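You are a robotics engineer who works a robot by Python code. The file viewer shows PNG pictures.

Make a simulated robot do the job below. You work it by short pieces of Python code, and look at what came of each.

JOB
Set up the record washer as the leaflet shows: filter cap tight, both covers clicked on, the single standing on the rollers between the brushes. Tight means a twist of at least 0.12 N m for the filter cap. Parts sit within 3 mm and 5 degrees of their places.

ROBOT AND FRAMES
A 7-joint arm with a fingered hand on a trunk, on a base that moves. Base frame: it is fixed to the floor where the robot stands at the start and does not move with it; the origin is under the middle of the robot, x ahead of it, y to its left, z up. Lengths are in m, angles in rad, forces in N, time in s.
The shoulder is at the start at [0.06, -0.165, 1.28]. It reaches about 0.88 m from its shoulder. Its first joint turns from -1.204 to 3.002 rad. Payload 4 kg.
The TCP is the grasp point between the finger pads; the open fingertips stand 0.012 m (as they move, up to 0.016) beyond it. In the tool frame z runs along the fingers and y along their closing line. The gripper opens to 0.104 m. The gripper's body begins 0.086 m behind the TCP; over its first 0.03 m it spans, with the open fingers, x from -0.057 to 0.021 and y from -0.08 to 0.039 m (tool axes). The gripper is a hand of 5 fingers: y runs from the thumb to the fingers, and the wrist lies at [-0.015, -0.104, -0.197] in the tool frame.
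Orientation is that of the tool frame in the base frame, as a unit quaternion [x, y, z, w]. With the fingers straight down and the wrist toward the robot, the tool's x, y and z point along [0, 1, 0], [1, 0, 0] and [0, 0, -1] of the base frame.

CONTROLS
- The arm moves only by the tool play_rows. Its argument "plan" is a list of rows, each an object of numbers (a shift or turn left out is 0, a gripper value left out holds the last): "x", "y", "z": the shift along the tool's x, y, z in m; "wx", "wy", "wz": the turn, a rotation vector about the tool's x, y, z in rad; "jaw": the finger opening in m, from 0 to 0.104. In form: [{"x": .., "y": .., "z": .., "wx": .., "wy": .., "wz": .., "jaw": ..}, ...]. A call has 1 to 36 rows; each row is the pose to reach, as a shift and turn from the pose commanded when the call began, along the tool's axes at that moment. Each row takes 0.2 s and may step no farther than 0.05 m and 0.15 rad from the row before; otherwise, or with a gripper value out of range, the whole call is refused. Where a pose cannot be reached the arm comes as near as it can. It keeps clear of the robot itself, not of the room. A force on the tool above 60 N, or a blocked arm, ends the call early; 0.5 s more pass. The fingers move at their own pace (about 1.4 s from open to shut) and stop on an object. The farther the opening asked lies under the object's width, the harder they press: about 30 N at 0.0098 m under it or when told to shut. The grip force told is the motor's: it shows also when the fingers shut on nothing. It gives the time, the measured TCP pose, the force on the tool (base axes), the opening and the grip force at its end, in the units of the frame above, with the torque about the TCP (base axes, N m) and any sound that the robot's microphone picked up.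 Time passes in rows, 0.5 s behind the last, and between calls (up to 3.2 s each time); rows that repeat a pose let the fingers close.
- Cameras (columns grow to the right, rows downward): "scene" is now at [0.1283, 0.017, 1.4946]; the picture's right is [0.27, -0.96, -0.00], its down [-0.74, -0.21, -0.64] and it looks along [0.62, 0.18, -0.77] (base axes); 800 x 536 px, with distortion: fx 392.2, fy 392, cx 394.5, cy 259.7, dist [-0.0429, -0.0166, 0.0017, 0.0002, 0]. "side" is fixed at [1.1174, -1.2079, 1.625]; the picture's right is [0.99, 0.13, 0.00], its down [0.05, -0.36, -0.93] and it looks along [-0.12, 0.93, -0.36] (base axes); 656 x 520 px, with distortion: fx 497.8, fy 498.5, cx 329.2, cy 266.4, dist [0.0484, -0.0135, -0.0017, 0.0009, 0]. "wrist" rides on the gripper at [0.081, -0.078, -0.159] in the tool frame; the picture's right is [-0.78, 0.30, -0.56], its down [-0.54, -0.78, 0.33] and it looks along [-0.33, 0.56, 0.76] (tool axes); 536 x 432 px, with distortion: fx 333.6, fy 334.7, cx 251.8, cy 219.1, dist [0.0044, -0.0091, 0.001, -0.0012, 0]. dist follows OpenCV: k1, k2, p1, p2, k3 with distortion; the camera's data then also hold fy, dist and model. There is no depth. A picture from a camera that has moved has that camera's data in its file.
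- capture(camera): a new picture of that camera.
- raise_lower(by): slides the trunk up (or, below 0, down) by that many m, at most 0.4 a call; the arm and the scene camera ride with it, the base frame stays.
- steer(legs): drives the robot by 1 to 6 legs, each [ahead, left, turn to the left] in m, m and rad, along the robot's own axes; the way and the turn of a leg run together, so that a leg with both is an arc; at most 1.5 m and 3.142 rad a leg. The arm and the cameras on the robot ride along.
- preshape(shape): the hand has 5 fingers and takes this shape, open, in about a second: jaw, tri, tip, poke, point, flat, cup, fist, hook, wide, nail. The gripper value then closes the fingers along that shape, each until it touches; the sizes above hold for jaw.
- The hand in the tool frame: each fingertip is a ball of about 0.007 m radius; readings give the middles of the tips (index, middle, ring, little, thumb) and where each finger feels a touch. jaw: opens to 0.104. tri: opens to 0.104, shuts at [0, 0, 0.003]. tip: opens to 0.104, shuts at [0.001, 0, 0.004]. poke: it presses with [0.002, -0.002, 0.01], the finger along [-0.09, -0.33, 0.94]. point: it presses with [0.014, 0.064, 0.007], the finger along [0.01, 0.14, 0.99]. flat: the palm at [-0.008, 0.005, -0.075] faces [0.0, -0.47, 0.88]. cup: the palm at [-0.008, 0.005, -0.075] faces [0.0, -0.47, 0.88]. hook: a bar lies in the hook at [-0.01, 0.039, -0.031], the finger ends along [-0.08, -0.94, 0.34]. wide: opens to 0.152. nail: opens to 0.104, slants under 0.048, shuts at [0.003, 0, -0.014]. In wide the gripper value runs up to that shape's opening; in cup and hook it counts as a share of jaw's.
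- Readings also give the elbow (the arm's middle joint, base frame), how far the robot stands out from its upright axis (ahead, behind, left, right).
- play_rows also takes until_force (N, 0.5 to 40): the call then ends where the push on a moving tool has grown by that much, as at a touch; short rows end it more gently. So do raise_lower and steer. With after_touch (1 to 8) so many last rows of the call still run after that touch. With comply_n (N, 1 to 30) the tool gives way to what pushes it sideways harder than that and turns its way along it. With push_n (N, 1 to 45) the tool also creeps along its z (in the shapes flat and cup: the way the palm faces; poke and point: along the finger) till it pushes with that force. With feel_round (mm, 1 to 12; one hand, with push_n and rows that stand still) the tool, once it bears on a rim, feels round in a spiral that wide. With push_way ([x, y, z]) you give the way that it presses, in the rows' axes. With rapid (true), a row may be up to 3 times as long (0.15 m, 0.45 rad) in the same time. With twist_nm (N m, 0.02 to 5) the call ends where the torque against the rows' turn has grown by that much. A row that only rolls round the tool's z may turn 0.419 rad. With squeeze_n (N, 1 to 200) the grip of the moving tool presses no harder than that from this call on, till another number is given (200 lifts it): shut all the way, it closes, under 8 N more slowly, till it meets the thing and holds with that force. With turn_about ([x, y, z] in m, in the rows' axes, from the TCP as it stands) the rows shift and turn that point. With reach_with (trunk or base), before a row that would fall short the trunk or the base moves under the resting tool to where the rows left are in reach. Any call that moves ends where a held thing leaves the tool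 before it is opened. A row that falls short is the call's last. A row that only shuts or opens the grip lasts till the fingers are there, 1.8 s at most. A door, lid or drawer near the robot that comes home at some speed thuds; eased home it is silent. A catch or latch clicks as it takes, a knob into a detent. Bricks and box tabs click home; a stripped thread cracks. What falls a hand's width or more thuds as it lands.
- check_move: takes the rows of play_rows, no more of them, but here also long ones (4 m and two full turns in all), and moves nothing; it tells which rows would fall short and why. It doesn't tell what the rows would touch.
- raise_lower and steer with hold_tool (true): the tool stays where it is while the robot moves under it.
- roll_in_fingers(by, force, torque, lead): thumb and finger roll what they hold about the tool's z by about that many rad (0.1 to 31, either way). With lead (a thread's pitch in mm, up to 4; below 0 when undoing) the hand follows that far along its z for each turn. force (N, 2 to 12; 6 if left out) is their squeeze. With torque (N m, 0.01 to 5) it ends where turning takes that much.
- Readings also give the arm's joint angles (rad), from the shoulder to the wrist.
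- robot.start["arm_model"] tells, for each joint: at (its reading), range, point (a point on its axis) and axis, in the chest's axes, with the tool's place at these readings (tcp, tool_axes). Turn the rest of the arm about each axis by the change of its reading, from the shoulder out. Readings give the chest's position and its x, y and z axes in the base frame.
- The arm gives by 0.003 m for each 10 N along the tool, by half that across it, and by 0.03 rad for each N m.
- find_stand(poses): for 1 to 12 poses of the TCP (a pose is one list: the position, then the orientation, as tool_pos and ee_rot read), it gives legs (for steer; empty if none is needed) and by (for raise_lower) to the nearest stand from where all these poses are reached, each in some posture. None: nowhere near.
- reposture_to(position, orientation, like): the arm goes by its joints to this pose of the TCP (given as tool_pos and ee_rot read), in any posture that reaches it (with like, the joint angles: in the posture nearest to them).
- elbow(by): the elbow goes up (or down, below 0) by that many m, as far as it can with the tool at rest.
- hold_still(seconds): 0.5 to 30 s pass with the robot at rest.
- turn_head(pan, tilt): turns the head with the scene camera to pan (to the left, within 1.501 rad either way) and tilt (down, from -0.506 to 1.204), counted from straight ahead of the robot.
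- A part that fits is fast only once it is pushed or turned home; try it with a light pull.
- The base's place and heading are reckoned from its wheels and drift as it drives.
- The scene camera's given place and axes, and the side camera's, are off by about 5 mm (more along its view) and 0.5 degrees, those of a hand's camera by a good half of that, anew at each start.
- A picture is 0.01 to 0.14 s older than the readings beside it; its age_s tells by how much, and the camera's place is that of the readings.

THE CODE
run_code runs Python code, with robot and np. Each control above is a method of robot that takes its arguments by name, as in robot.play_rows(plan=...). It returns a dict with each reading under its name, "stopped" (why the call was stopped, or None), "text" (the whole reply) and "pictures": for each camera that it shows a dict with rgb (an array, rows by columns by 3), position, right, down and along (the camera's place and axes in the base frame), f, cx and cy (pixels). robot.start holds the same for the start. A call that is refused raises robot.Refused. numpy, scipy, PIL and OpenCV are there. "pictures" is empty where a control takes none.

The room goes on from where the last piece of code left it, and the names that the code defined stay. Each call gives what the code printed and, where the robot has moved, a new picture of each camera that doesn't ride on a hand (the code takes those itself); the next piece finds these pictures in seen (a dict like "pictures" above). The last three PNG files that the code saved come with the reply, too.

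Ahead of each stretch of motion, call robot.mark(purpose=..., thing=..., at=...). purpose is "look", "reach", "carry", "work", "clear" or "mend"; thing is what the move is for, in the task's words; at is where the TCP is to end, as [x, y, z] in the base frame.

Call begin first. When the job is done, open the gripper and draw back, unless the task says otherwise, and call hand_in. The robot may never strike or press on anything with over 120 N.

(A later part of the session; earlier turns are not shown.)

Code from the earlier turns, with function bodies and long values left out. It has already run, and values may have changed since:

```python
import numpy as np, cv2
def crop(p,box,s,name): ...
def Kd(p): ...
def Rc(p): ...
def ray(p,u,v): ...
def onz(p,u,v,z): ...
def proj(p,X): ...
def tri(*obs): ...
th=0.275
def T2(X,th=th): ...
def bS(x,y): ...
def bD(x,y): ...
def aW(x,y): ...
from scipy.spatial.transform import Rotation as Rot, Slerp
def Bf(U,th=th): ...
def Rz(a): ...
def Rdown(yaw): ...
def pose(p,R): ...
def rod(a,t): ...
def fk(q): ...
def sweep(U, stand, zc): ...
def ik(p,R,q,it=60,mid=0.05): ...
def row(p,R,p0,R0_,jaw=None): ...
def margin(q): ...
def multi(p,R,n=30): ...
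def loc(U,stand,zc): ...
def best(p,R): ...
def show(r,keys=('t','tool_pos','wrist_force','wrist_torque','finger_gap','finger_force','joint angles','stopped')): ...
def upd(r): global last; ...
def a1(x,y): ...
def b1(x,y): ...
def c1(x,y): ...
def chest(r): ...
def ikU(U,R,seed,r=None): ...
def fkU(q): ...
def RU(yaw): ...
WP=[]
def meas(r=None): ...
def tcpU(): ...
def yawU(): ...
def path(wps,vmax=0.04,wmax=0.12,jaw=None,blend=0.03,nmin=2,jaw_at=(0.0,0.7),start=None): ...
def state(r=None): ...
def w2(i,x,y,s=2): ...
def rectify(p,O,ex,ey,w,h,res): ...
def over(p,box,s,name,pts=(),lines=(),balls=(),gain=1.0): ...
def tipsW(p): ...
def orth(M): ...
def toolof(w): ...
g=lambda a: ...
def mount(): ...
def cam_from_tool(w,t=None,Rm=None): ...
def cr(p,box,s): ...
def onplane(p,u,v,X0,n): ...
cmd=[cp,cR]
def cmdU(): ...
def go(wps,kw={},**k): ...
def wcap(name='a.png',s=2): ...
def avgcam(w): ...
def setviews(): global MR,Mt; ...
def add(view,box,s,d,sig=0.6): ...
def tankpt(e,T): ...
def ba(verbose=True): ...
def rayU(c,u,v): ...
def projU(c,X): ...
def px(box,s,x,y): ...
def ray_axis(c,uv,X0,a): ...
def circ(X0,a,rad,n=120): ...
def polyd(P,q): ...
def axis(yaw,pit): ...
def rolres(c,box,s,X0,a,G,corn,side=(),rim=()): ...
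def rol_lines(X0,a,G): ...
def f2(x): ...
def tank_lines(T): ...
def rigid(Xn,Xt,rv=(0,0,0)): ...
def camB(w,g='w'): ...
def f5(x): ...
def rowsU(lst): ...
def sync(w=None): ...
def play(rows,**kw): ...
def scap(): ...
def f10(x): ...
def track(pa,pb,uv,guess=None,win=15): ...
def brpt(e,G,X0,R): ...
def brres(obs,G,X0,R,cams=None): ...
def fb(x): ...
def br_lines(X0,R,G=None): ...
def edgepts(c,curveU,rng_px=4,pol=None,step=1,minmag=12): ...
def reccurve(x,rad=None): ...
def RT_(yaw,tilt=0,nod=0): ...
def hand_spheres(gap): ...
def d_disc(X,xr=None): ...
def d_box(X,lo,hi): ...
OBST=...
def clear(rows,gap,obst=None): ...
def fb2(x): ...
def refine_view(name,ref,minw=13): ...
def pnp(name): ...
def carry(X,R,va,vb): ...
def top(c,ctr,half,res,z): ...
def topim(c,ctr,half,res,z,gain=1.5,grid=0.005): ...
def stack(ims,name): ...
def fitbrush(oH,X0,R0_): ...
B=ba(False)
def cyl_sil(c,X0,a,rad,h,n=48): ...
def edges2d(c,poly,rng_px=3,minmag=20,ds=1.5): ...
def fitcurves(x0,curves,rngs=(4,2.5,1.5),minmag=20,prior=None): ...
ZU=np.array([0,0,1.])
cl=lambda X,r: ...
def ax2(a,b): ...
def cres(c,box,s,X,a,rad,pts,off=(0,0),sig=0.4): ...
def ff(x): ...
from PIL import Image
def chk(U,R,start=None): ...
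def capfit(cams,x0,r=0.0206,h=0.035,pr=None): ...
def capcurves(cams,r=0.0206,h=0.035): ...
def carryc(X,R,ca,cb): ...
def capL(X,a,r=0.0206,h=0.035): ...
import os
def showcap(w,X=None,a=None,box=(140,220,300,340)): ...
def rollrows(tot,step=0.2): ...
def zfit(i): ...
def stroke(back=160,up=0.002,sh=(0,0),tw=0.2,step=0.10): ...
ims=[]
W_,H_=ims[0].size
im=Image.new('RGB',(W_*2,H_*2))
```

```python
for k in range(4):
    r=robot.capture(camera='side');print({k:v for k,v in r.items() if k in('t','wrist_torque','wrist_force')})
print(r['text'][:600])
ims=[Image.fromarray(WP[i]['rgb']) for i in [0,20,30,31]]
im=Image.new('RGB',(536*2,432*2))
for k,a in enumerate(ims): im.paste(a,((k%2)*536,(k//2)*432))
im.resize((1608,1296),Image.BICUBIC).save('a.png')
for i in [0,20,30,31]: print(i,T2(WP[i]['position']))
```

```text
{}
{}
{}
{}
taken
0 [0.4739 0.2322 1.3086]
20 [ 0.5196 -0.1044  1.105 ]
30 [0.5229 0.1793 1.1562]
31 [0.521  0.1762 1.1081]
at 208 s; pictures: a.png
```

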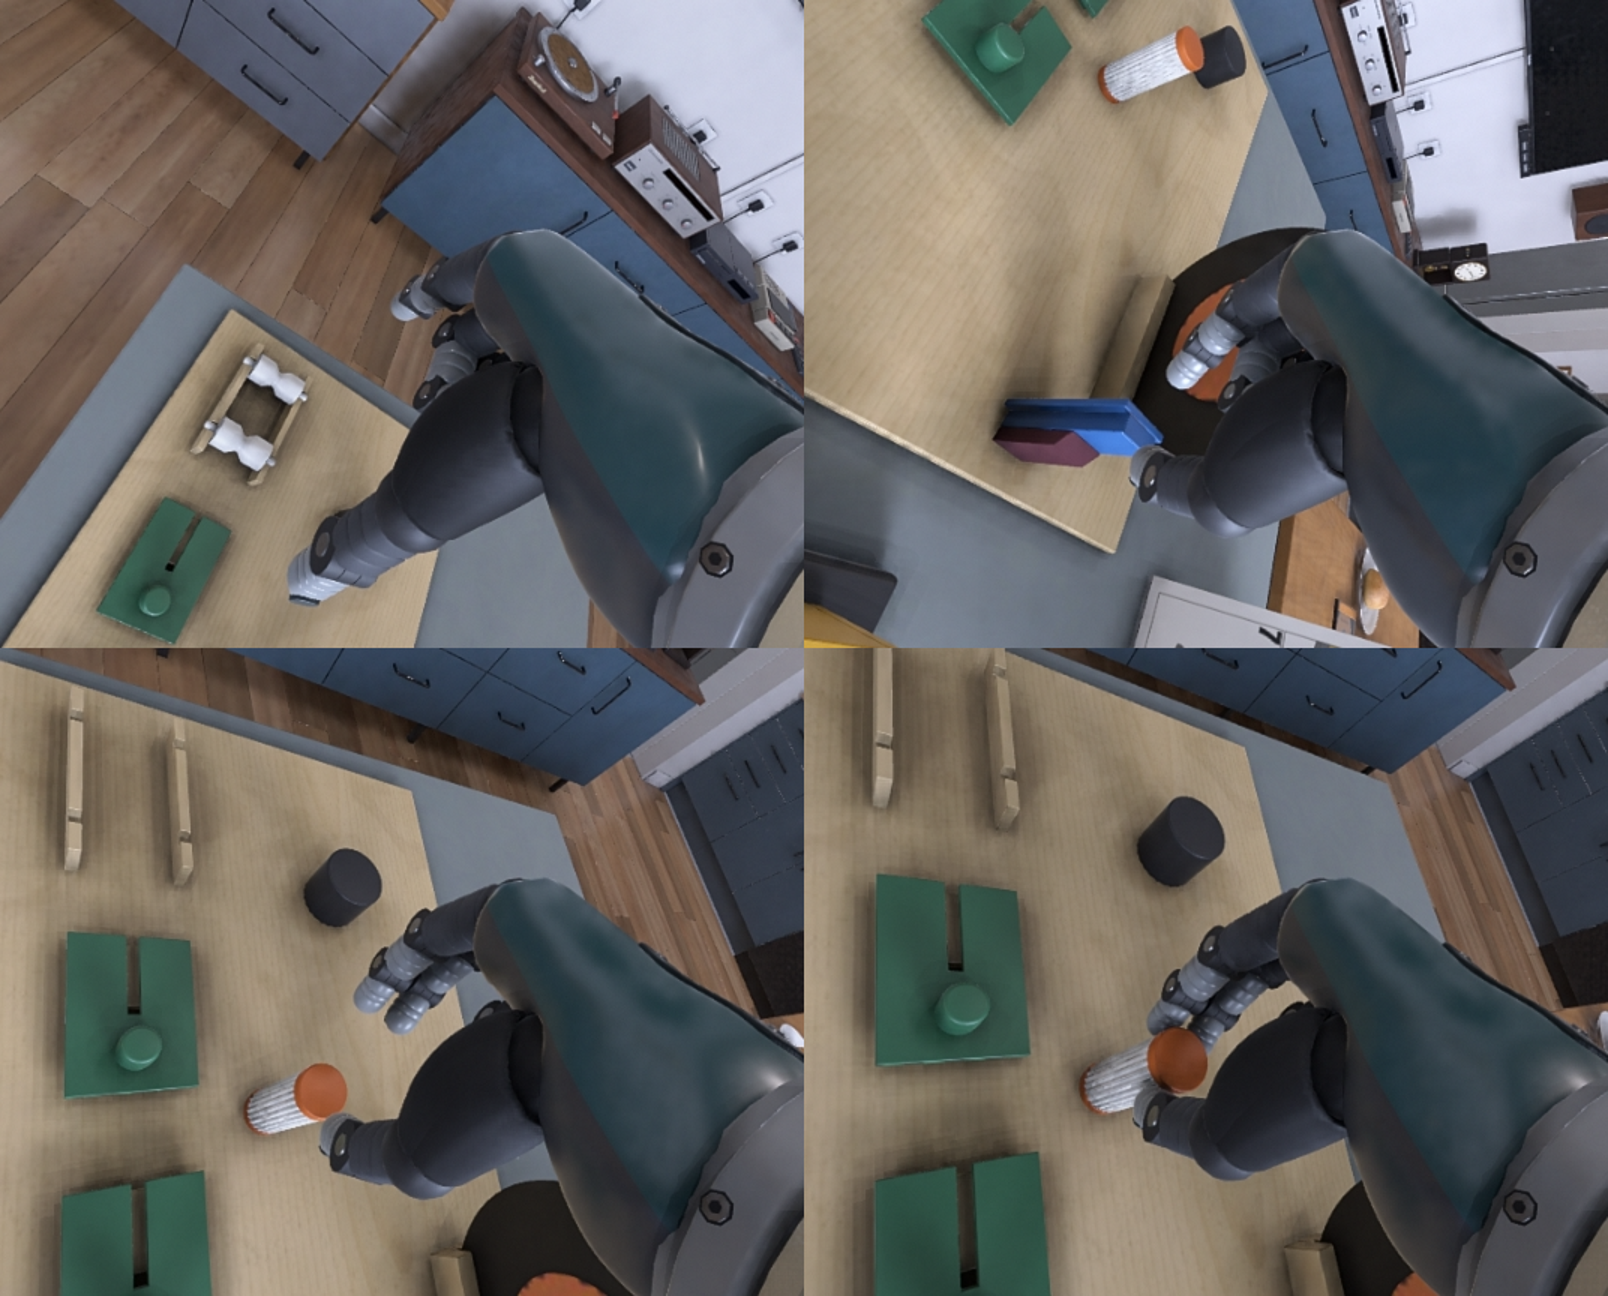

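```python
def crop(i,box,s,rot=0,gain=1.5):
    a=np.clip(255*(WP[i]['rgb']/255.)**(1/gain),0,255).astype(np.uint8)
    im=Image.fromarray(a).crop(box);im=im.resize((int(im.width*s),int(im.height*s)),Image.BICUBIC)
    return im.rotate(rot,Image.BICUBIC,expand=False) if rot else im
a=crop(35,(290,55,400,165),7,55);b=crop(35,(355,10,465,120),7,65)
c_=crop(44,(295,55,405,165),7,80);d_=crop(42,(120,0,250,110),6,20)
im=Image.new('RGB',(1560,1540));im.paste(a,(0,0));im.paste(b,(780,0));im.paste(c_,(0,770));im.paste(d_,(780,770));im.save('a.png')
a=crop(31,(35,140,165,295),6);b=crop(20,(70,0,200,100),6)
im=Image.new('RGB',(1560,930));im.paste(a,(0,0));im.paste(b,(780,0));im.save('b.png')
```

```text
at 208 s; pictures: a.png, b.png
```

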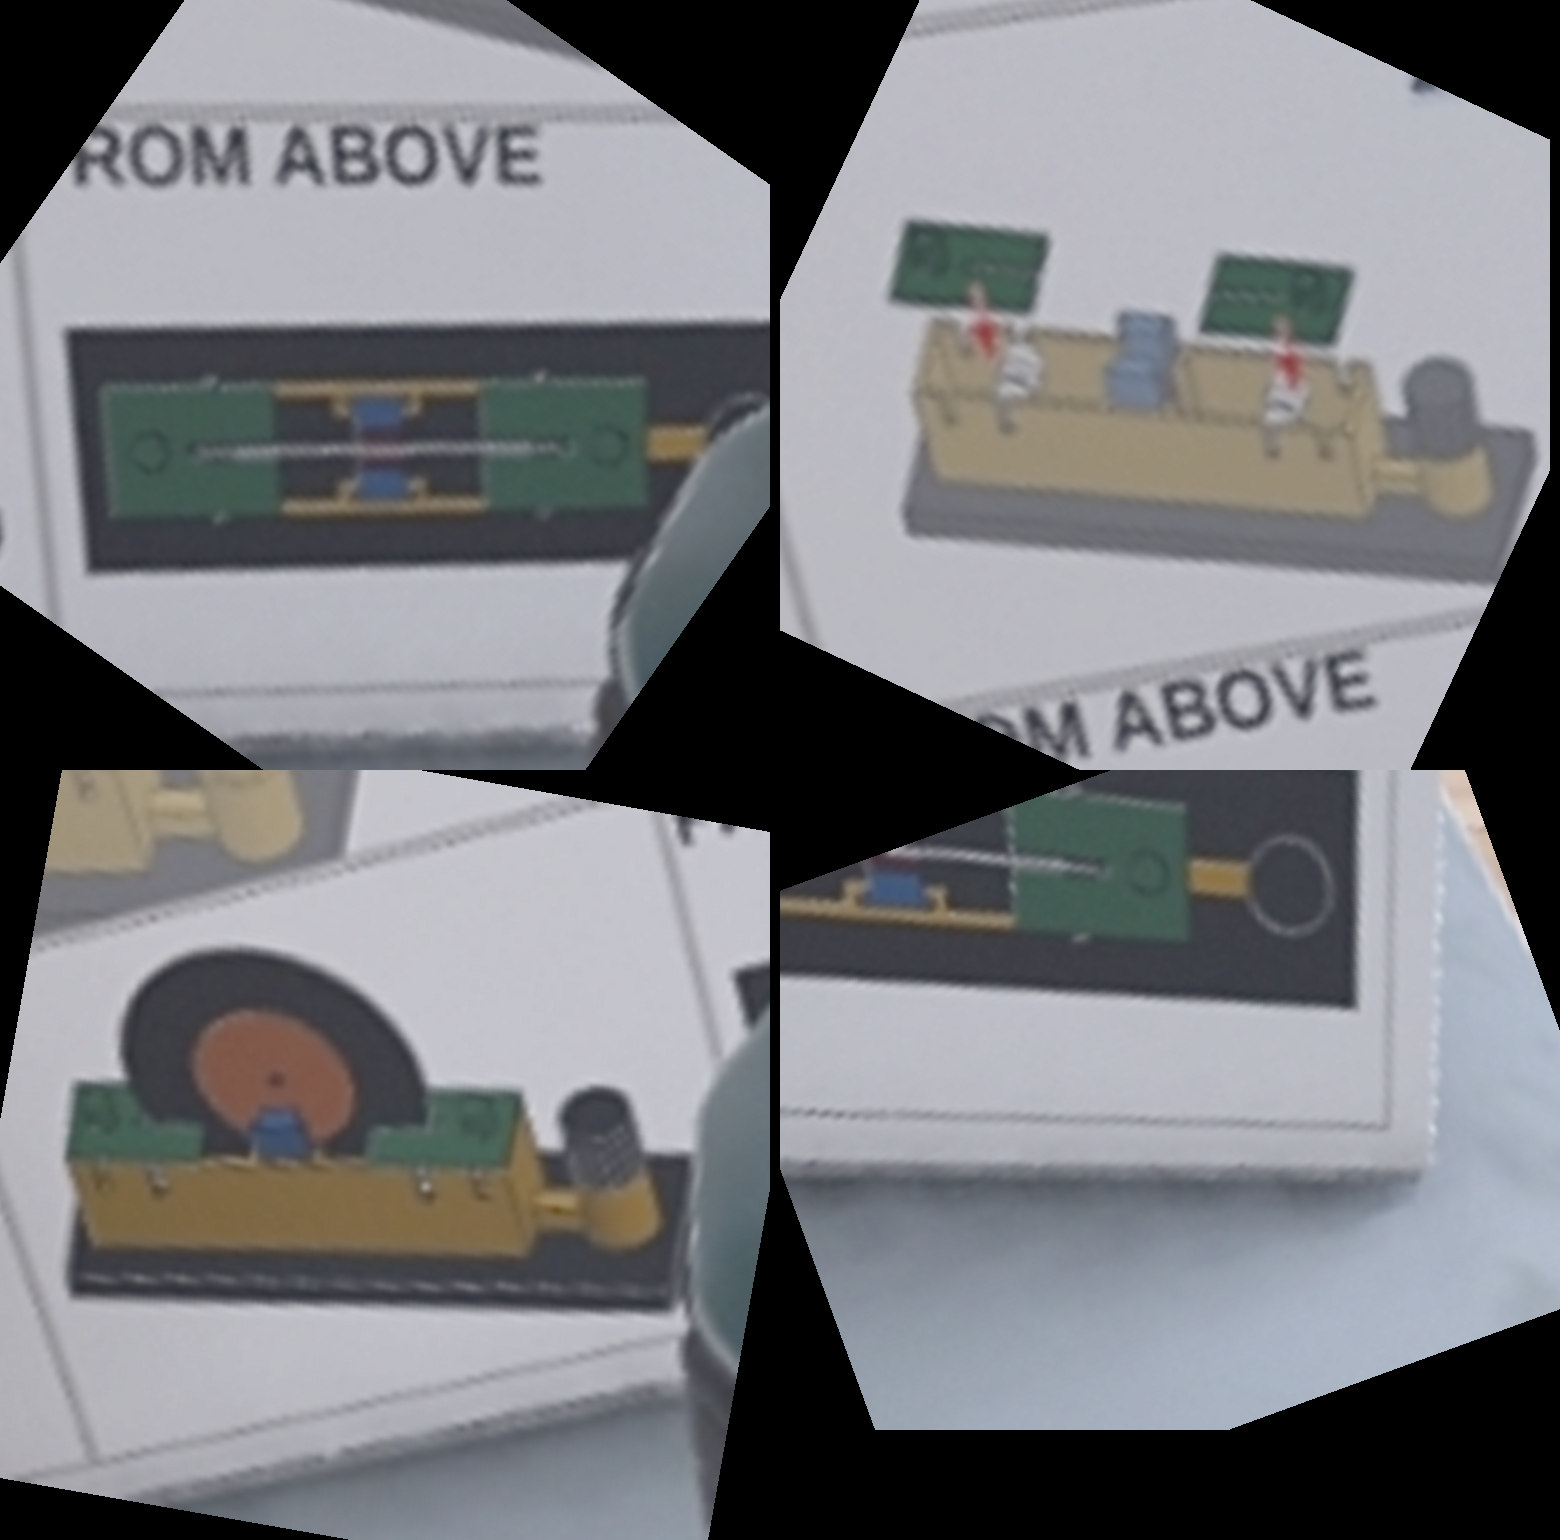

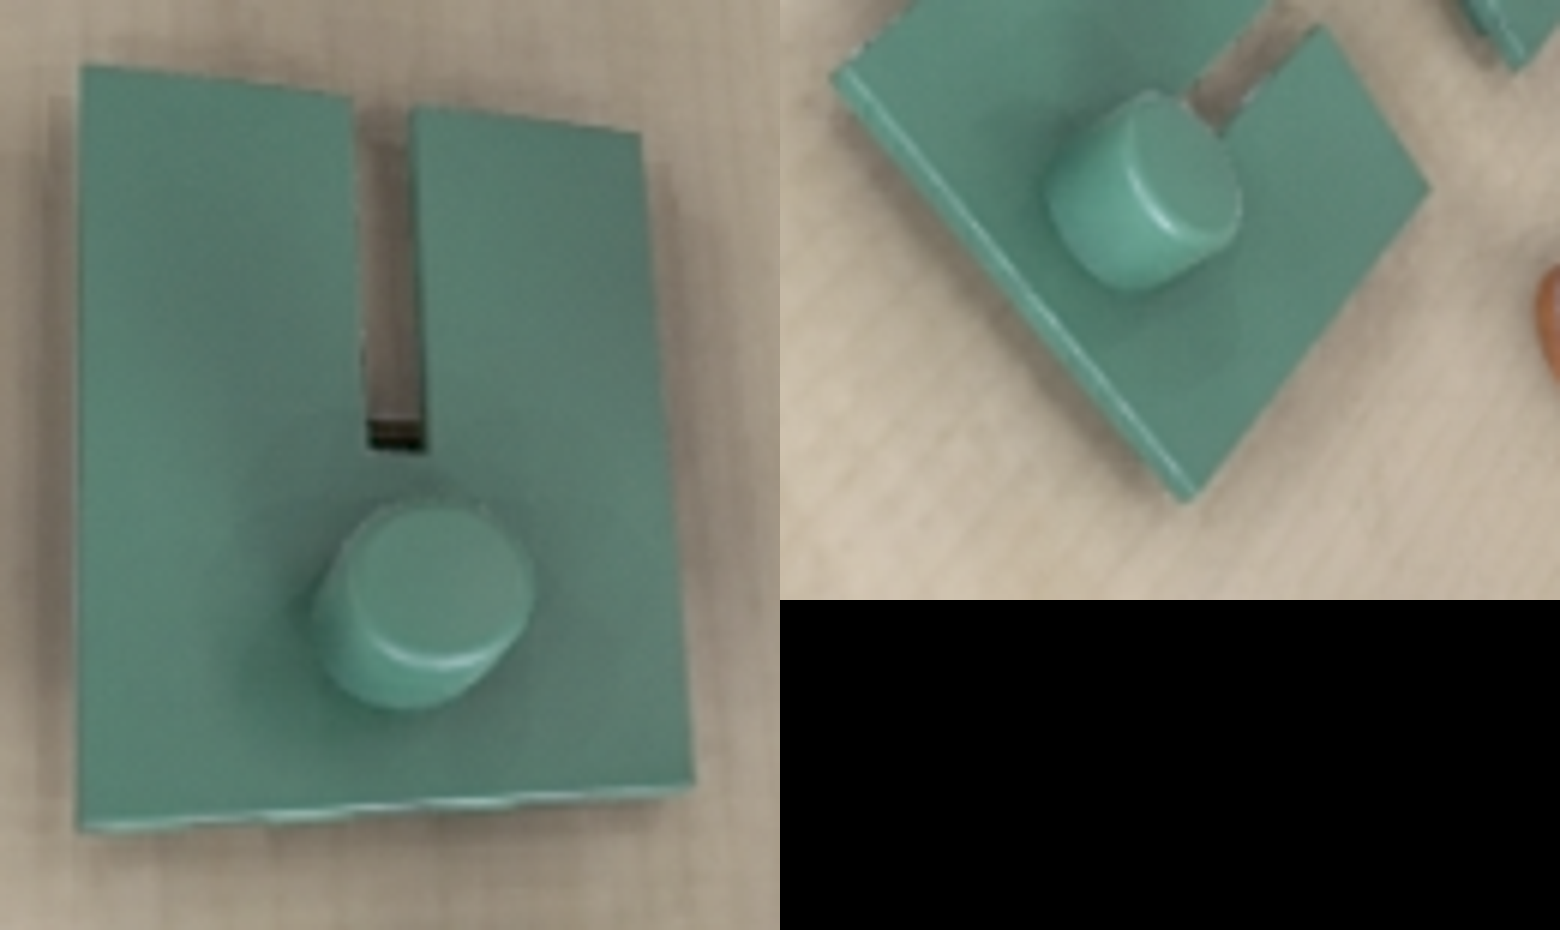

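```python
CD=dict(e=0.0165,L=0.080,W=0.0287,sw=0.003,s0=0.020,tp=0.003,kr=0.0092,kh=0.017)
def cov_R(yaw,rx=0,ry=0): return Rot.from_rotvec([rx,ry,0]).as_matrix()@Rz(yaw)
def cov_curves(c,X,R,d,knob=True):
    """visible silhouette pieces, px"""
    X=np.array(X);cp=R.T@(T2(c['position'])-X)
    e,L,W,sw,s0,tp=[d[k] for k in('e','L','W','sw','s0','tp')];f=L-e
    poly=[(-W,-e),(W,-e),(W,f),(sw,f),(sw,s0),(-sw,s0),(-sw,f),(-W,f)];out=[]
    for i in range(8):
        p,q=np.array(poly[i]),np.array(poly[(i+1)%8]);t=(q-p)/np.linalg.norm(q-p);n=np.array([t[1],-t[0]])
        if np.linalg.norm(q-p)<0.01: continue
        z=-tp if n@(cp[:2]-p)>0 else 0
        P_=np.array([np.r_[p+(q-p)*s,z] for s in np.linspace(0.08,0.92,6)])
        out.append((c,projU(c,X+P_@R.T)))
    if knob:
        out.append((c,cyl_sil(c,X,R[:,2],d['kr'],d['kh'])))
    return out
def cov_lines(X,R,d):
    e,L,W,sw,s0,tp=[d[k] for k in('e','L','W','sw','s0','tp')];f=L-e;X=np.array(X)
    poly=[(-W,-e),(W,-e),(W,f),(sw,f),(sw,s0),(-sw,s0),(-sw,f),(-W,f),(-W,-e)]
    o=[(X+np.array([[a,l,0] for a,l in poly])@R.T)@Rz(th).T]
    o.append(circ(X+R[:,2]*d['kh'],R[:,2],d['kr'])@Rz(th).T);o.append(circ(X,R[:,2],d['kr'])@Rz(th).T)
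    return o
def shifted(c,dx):
    c2=dict(c);c2['position']=c['position']+Bf(dx);return c2
S,D=scap()
c30,c31,c20,c0_=camB(WP[30]),camB(WP[31]),B['cams']['P20'],B['cams']['P0']
cS=B['cams']['S16']
views={1:[c30,c31,c20,cS],2:[c30,c31,c0_,cS]}
allv=[c30,c31,c20,c0_,cS]
keys=['e','L','W','sw','tp','kr','kh']
x0=np.r_[0.5633,0.1117,-0.035*0.05,0.5668,0.2314,-0.035*0.05,0.8975,[CD[k] for k in keys],np.zeros(15)]
def curves(x):
    d=dict(CD,**dict(zip(keys,x[7:14])));out=[]
    cs_={id(c):shifted(c,x[14+3*j:17+3*j]) for j,c in enumerate(allv)}
    for k in(1,2):
        u,v,y=x[3*k-3:3*k]
        for c in views[k]: out+=cov_curves(cs_[id(c)],[u,v,x[6]],cov_R(y/0.05),d,knob=c is not cS)
    return out
xc=fitcurves(x0,curves,rngs=(3,2,1.5),minmag=14,prior=lambda x:np.r_[x[14:]/0.0004])
print(xc[:7],xc[[2,5]]/0.05*57.3,dict(zip(keys,xc[7:14].round(4))),xc[14:].reshape(-1,3))
CD.update(dict(zip(keys,xc[7:14])))
COV={k:(np.array([xc[3*k-3],xc[3*k-2],xc[6]]),cov_R(xc[3*k-1]/0.05)) for k in(1,2)}
Ls=cov_lines(*COV[1],CD)+cov_lines(*COV[2],CD)
over(shifted(c31,xc[17:20]),(30,135,180,432),4,'a.png',lines=Ls,gain=1.5)
over(shifted(c20,xc[20:23]),(70,0,220,100),8,'b.png',lines=Ls,gain=1.5)
over(shifted(cS,xc[26:29]),(240,295,380,360),9,'c.png',lines=Ls,gain=1.3)
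```

```text
n 1412 med 0.24
[ 0.5642  0.1135 -0.0021  0.569   0.2325 -0.0021  0.8953] [-2.3503 -2.3865] {'e': np.float64(0.0187), 'L': np.float64(0.0805), 'W': np.float64(0.0293), 'sw': np.float64(0.0031), 'tp': np.float64(-0.0008), 'kr': np.float64(0.009), 'kh': np.float64(0.0157)} [[ 0.      0.0009  0.0011]
 [ 0.0013  0.0004  0.0004]
 [ 0.      0.     -0.0001]
 [ 0.     -0.0001 -0.    ]
 [-0.0007 -0.0002 -0.0001]]
at 208 s; pictures: a.png, b.png, c.png
```

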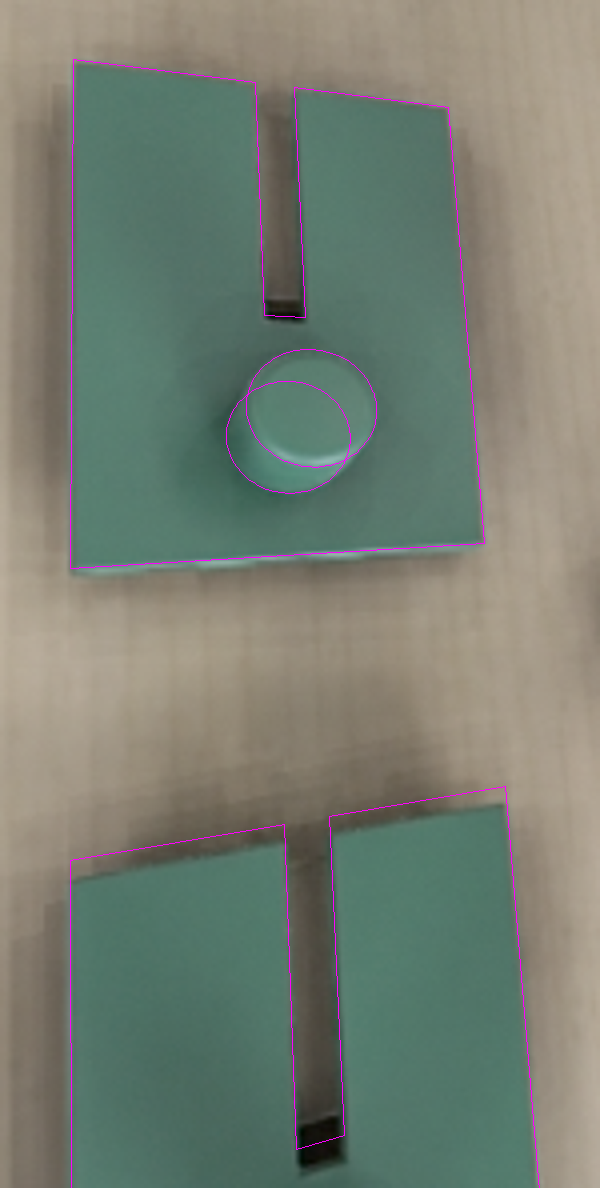

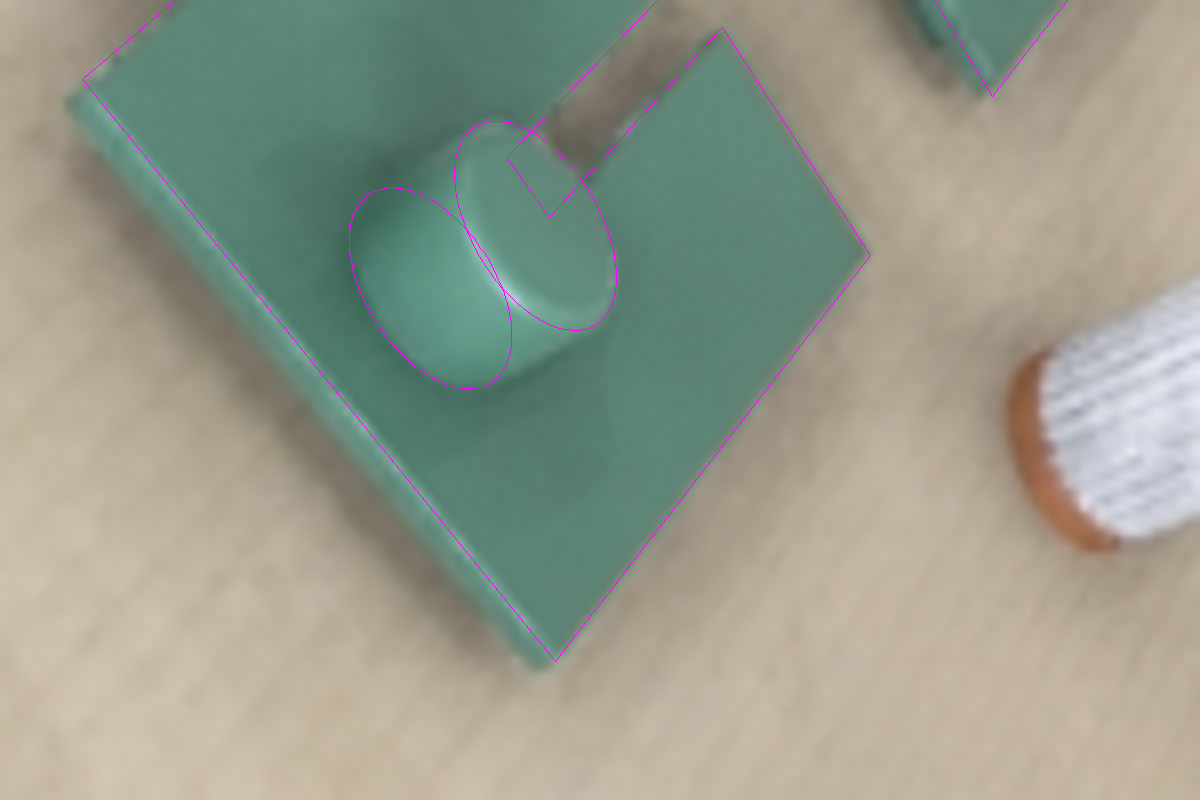

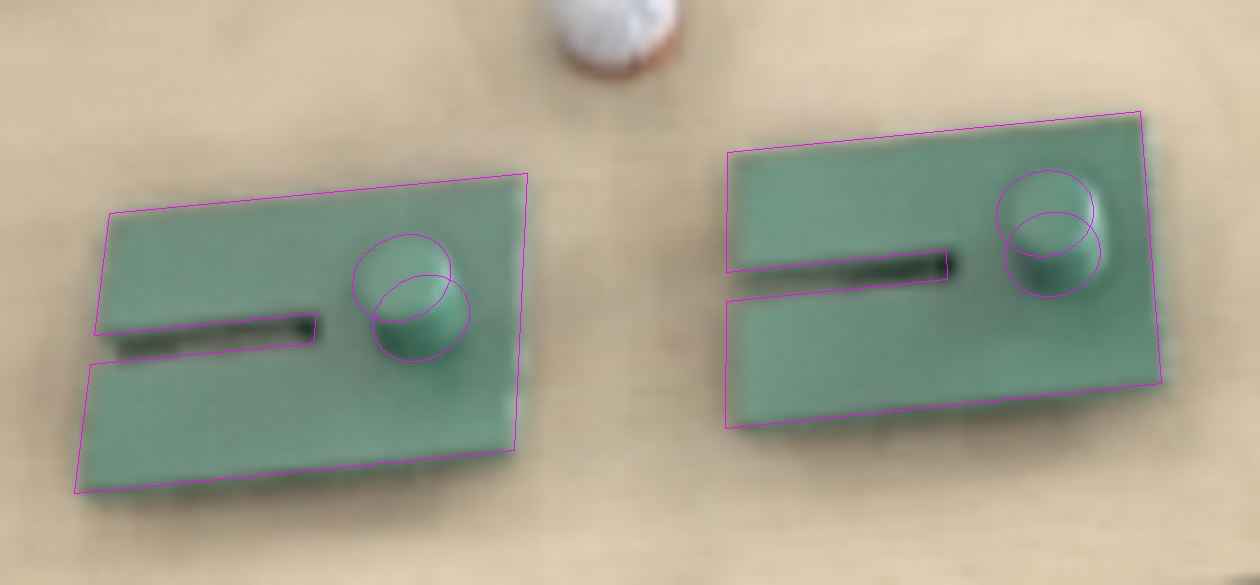

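```python
sync(WP[-1]);u0=cmdU();print(u0)
robot.mark(purpose='clear',thing='filter cap',at=list(Bf([0.602,-0.440,1.0])))
r=play([{'jaw':0.056}])
robot.mark(purpose='reach',thing='cover',at=list(Bf([0.5640,0.1120,0.910])))
wps=[(u0+[0,0,0.035],None),([0.600,-0.40,1.03],RU(-40)),([0.575,-0.05,1.025],RU(-42)),([0.5650,0.1120,0.975],RU(-42)),([0.5650,0.1120,0.940],RU(-42))]
rows=path(wps,start=tuple(cmd),vmax=0.042,blend=0.02,jaw=0.036,jaw_at=(0.3,0.7))
OB={'record':OBST['record'],'cap':lambda X:np.maximum(np.hypot(X[:,0]-0.6018,X[:,1]+0.443)-0.0206,X[:,2]-0.972),'brush':lambda X:np.maximum(np.maximum(abs(X[:,0]-0.6015)-0.025,abs(X[:,1]+0.263)-0.016),X[:,2]-0.978)}
print(len(rows),clear(rows,0.056,OB))
r=go(wps,vmax=0.042,blend=0.02,jaw=0.036,jaw_at=(0.3,0.7))
w=wcap('w.png');setviews()
```

```text
[ 0.6029 -0.4441  0.9588]
t 209.6 U [ 0.6039 -0.4439  0.9578] yaw -40.3 z [ 0.001 -0.002 -1.   ] F(U) [ 0.  -0.6 -0.4] M(U) [ 0.    0.   -0.01] gap 0.0558 grip 0.1 q [0.058, 1.737, -0.62, 1.653, 0.941, -0.667, 1.326] stopped None
    mean force: [-0.17, -0.44, 0.04]
    fingertips: [[0.0094, 0.0345, 0.0044], [-0.0087, 0.0347, 0.0045], [-0.0252, -0.0059, -0.0555], [-0.0356, -0.0073, -0.0631], [0.0004, -0.0355, 0.0037]]
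    joints allow a turn about the tool's z of: [2.618, -0.349]
    meas-cmd mm [ 0.9  0.2 -1. ] rot mrad [ 2. -1. -6.]
18 {'record': (0.1121, 12, [0.002, 0.05, -0.028]), 'cap': (0.0058, 0, [0.0, -0.036, 0.003]), 'brush': (0.0378, 7, [0.0, 0.036, 0.004])}
t 213.7 U [0.5646 0.1129 0.9376] yaw -42.5 z [ 0.005 -0.003 -1.   ] F(U) [-0.7 -0.5  0.3] M(U) [-0.02  0.03  0.01] gap 0.0364 grip 0.0 q [1.365, 0.405, -1.833, 2.002, 0.855, -1.873, 2.485] stopped None
    fingertips: [[0.0091, 0.0243, 0.0039], [-0.0085, 0.0252, 0.0047], [-0.0247, -0.0069, -0.0549], [-0.0363, -0.0083, -0.0621], [-0.0003, -0.026, 0.0031]]
    joints allow a turn about the tool's z of: [0.698, -1.92]
    meas-cmd mm [-0.4  0.9 -2.4] rot mrad [-3. -5. -9.]
wrist pic 50 tool from cam [0.5654 0.1113 0.937 ]
at 214 s; pictures: scene, side, w.png
```

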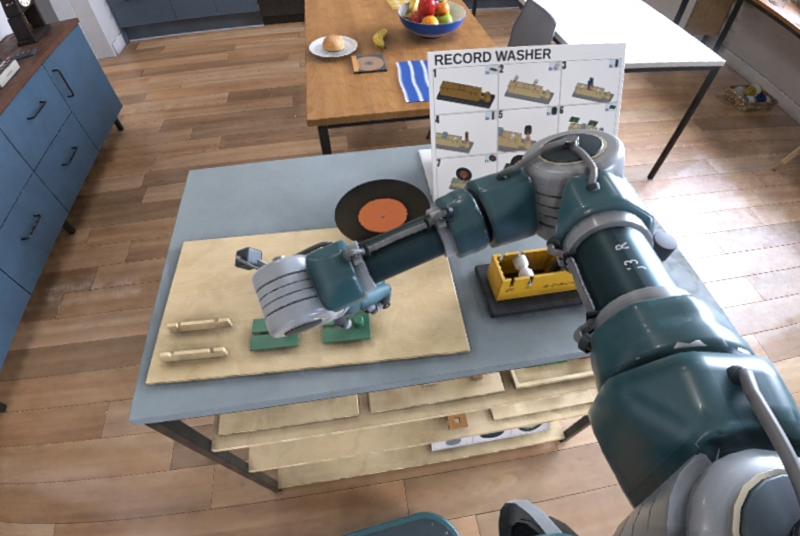

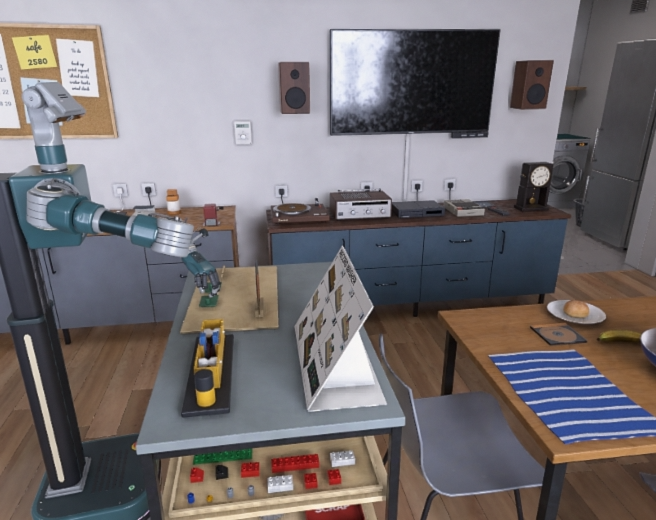

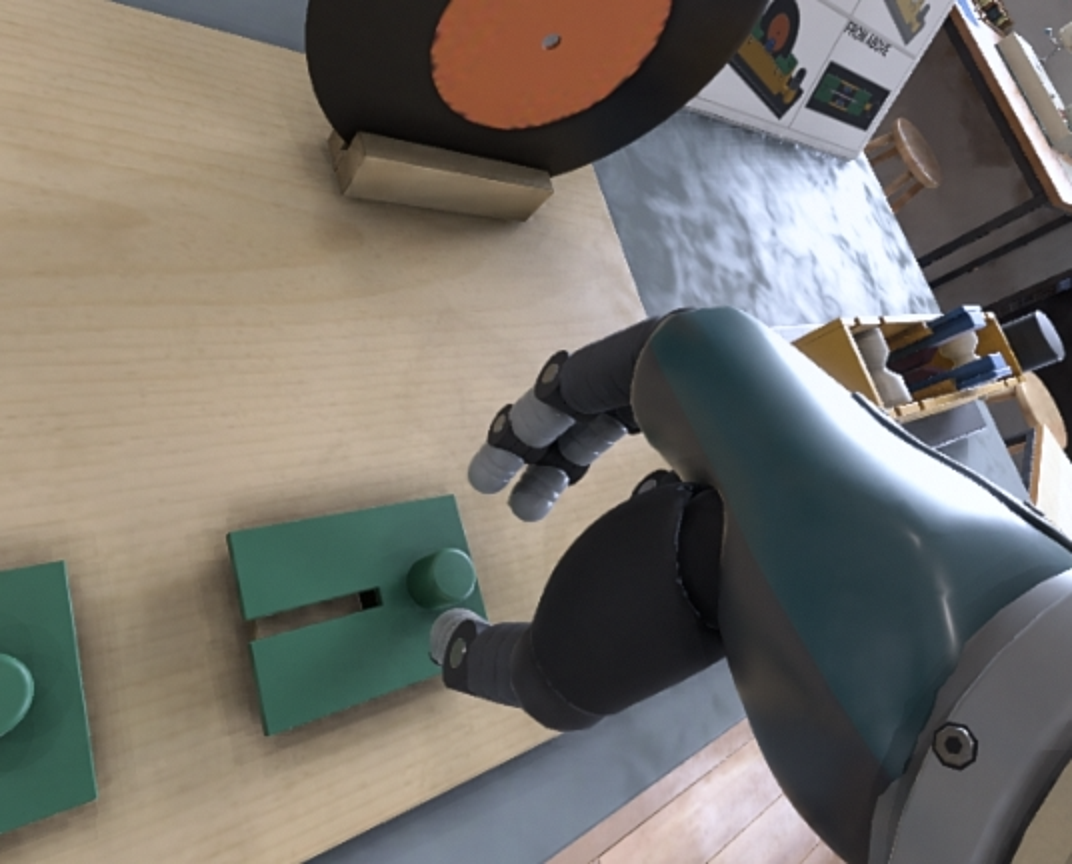

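```python
def greenv(c):
    c2=dict(c);a=c['rgb'].astype(np.float32);lum=a.sum(2)/3+8
    g=np.clip(((a[...,1]-a[...,0])/lum)*200+80,0,255)
    c2['rgb']=np.dstack([g,g,g]);return c2
c50=camB(WP[50])
CD=dict(e=0.0175,L=0.080,W=0.0287,sw=0.003,s0=0.019,tp=0.003,kr=0.009,kh=0.016)
cS=B['cams']['S16']
allv=[c30,c31,c20,c0_,cS,c50]
views={1:[c30,c31,c20,cS,c50],2:[c30,c31,c0_,cS,c50]}
keys=['e','L','W','sw','tp','kr','kh']
x0=np.r_[0.5635,0.1120,-0.0021,0.5680,0.2315,-0.0021,0.8980,[CD[k] for k in keys],np.zeros(18)]
def curves(x):
    d=dict(CD,**dict(zip(keys,x[7:14])));out=[]
    cs_={id(c):shifted(c,x[14+3*j:17+3*j]) for j,c in enumerate(allv)}
    for k in(1,2):
        u,v,y=x[3*k-3:3*k]
        for c in views[k]: out+=cov_curves(cs_[id(c)],[u,v,x[6]],cov_R(y/0.05),d,knob=c is not cS)
    return out
xc=fitcurves(x0,curves,rngs=(4,3,2,1.5),minmag=14,prior=lambda x:np.r_[x[14:]/0.0005,(x[11]-0.003)/0.0002])
print(xc[:7],xc[[2,5]]/0.05*57.3,dict(zip(keys,xc[7:14].round(4))),xc[14:].reshape(-1,3))
CD.update(dict(zip(keys,xc[7:14])))
COV={k:(np.array([xc[3*k-3],xc[3*k-2],xc[6]]),cov_R(xc[3*k-1]/0.05)) for k in(1,2)}
Ls=cov_lines(*COV[1],CD)+cov_lines(*COV[2],CD)
over(shifted(c31,xc[17:20]),(30,135,180,432),4,'a.png',lines=Ls,gain=1.5)
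over(shifted(c20,xc[20:23]),(70,0,220,100),8,'b.png',lines=Ls,gain=1.5)
over(shifted(c50,xc[29:32]),(100,235,260,375),8,'c.png',lines=Ls,gain=1.5)
```

```text
n 1903 med 0.24
[ 0.5637  0.1113 -0.002   0.5684  0.2316 -0.0021  0.8975] [-2.2652 -2.3756] {'e': np.float64(0.0185), 'L': np.float64(0.0795), 'W': np.float64(0.029), 'sw': np.float64(0.0031), 'tp': np.float64(-0.0006), 'kr': np.float64(0.0089), 'kh': np.float64(0.0152)} [[ 0.0001  0.0006 -0.    ]
 [ 0.0013  0.0001  0.0001]
 [-0.0001  0.0001 -0.0002]
 [ 0.     -0.0009 -0.0002]
 [-0.0001 -0.0015  0.0001]
 [ 0.0001 -0.0002  0.0005]]
at 214 s; pictures: a.png, b.png, c.png
```

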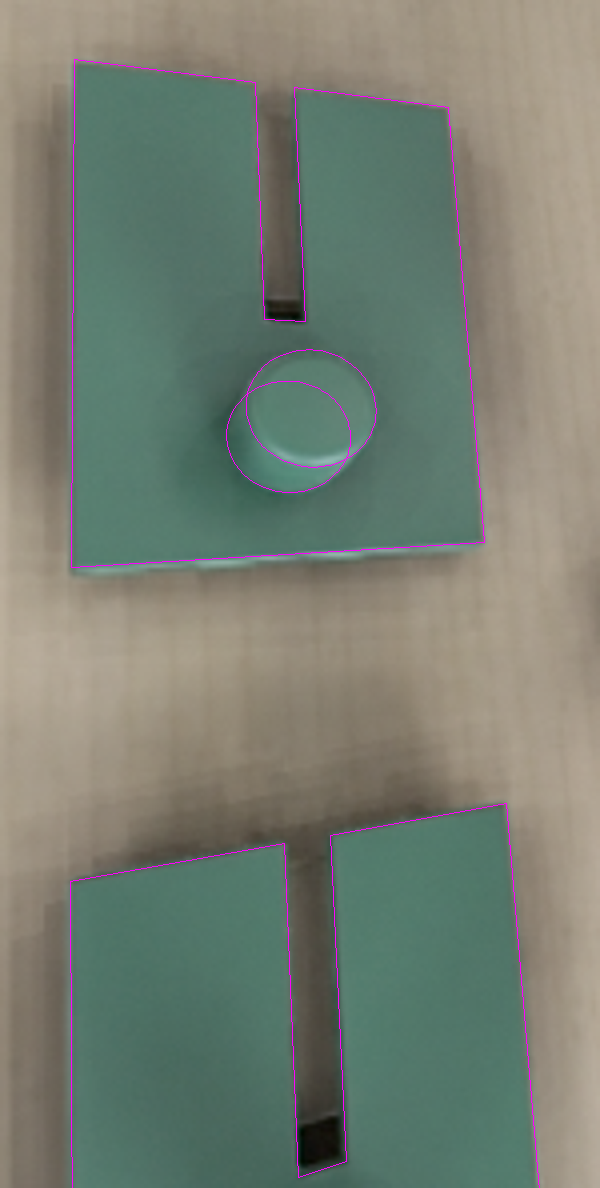

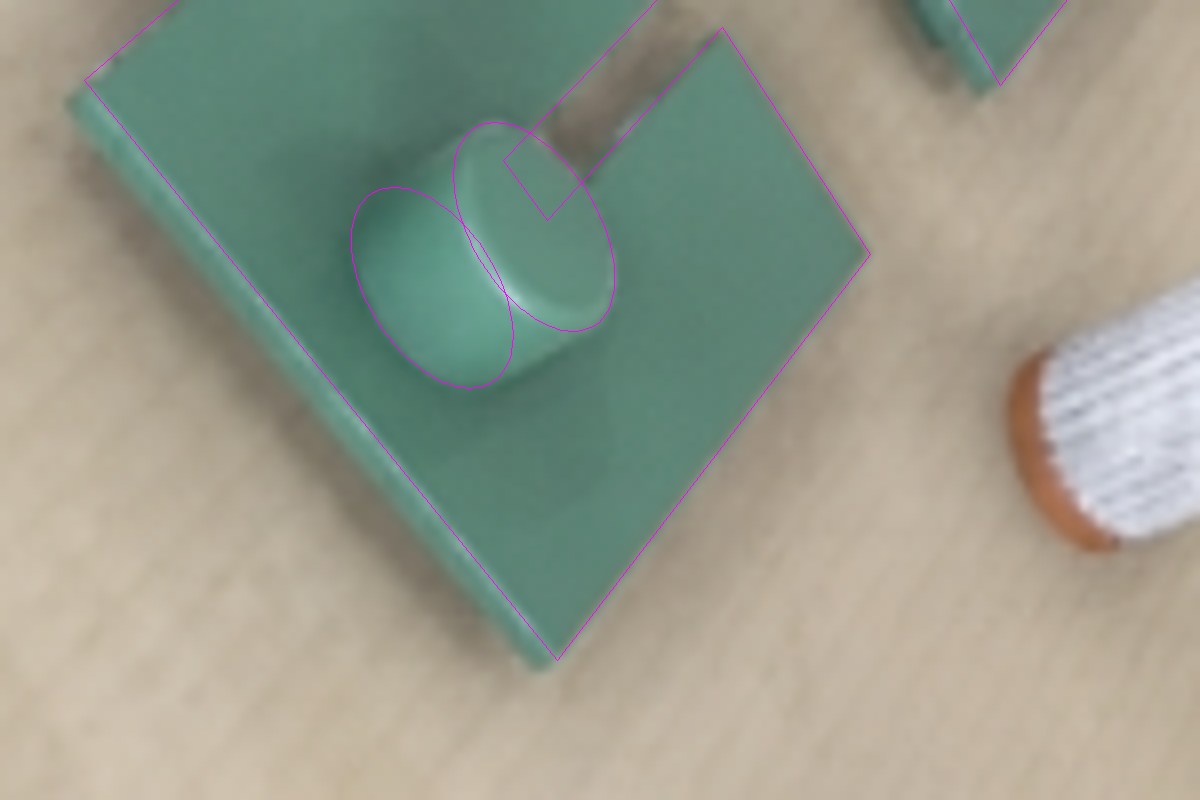

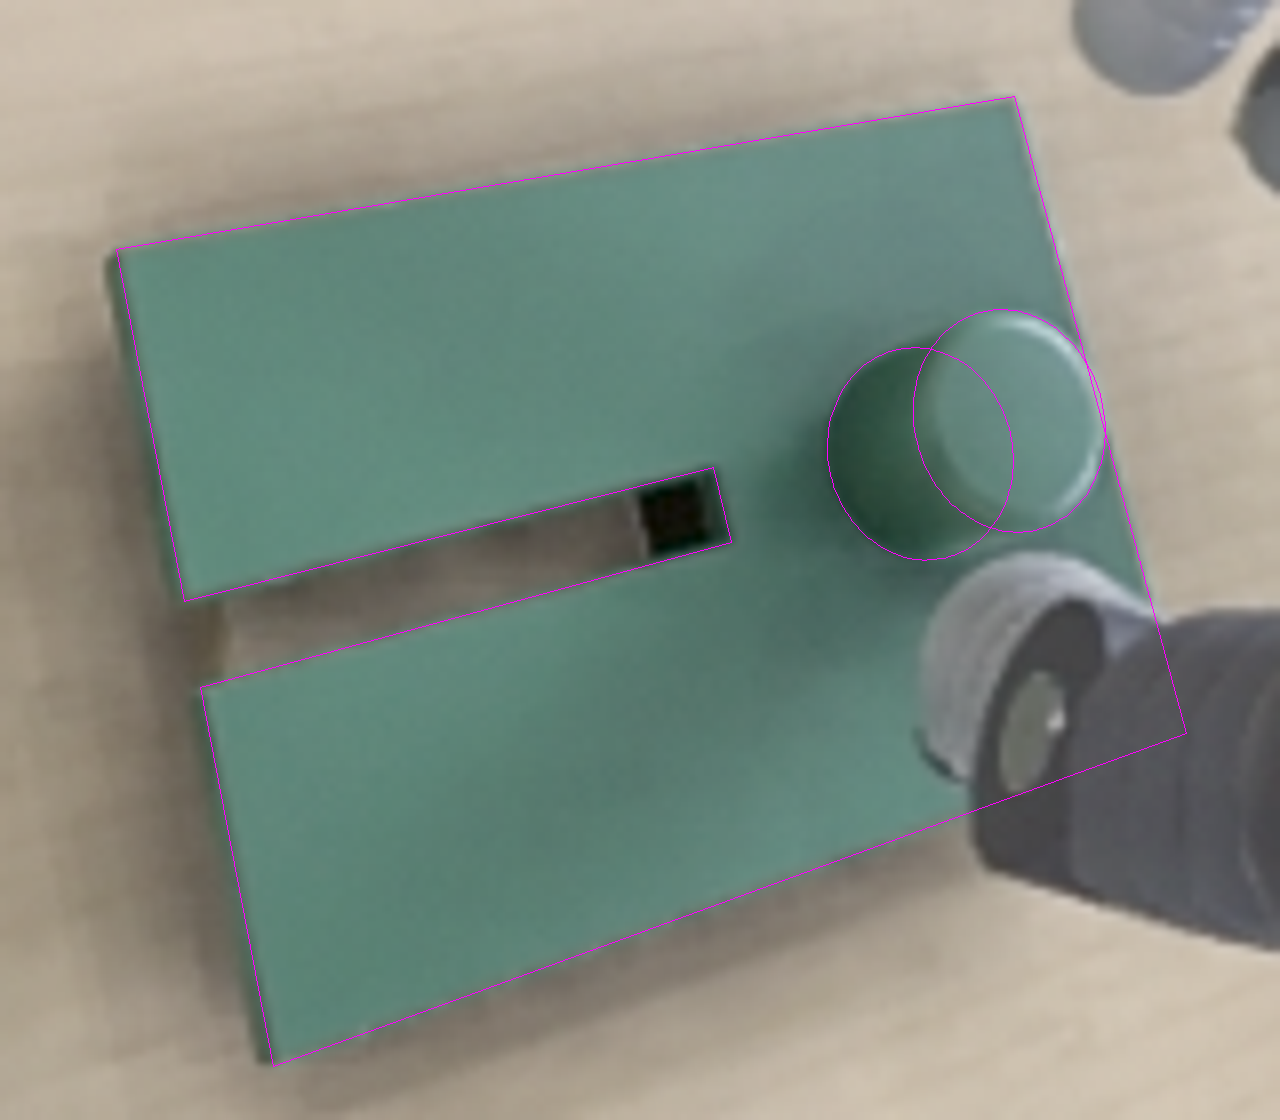

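```python
CD['tp']=0.0
off=(T2(toolof(WP[50])[0])+tcpU())/2-cmdU();print(off)
tgt=np.array([0.5637,0.1115,0.9098])-np.array([0.0004,-0.0003,0])-off*[1,1,0.7]
print(tgt)
r=go([(tgt,RU(-42))],vmax=0.015,kw=dict(until_force=4))
w=wcap(None);setviews()
over(camB(w),(100,200,300,400),5,'c.png',lines=cov_lines(*COV[1],CD),gain=1.5)
```

```text
[-0.      0.0001 -0.0027]
[0.5633 0.1117 0.9117]
t 215.4 U [0.565  0.112  0.9102] yaw -42.5 z [ 0.002 -0.001 -1.   ] F(U) [1.  0.6 0.4] M(U) [ 0.02 -0.01 -0.01] gap 0.0364 grip 0.1 q [1.314, 0.394, -1.862, 1.958, 0.801, -1.838, 2.489] stopped None
    fingertips: [[0.0091, 0.0243, 0.0039], [-0.0085, 0.0252, 0.0047], [-0.0247, -0.0069, -0.0549], [-0.0363, -0.0083, -0.0621], [-0.0003, -0.026, 0.0031]]
    joints allow a turn about the tool's z of: [0.698, -1.92]
    meas-cmd mm [ 1.7  0.3 -1.5] rot mrad [-1. -2. -9.]
wrist pic 51 tool from cam [0.5654 0.1127 0.9094]
at 215 s; pictures: scene, side, c.png
```

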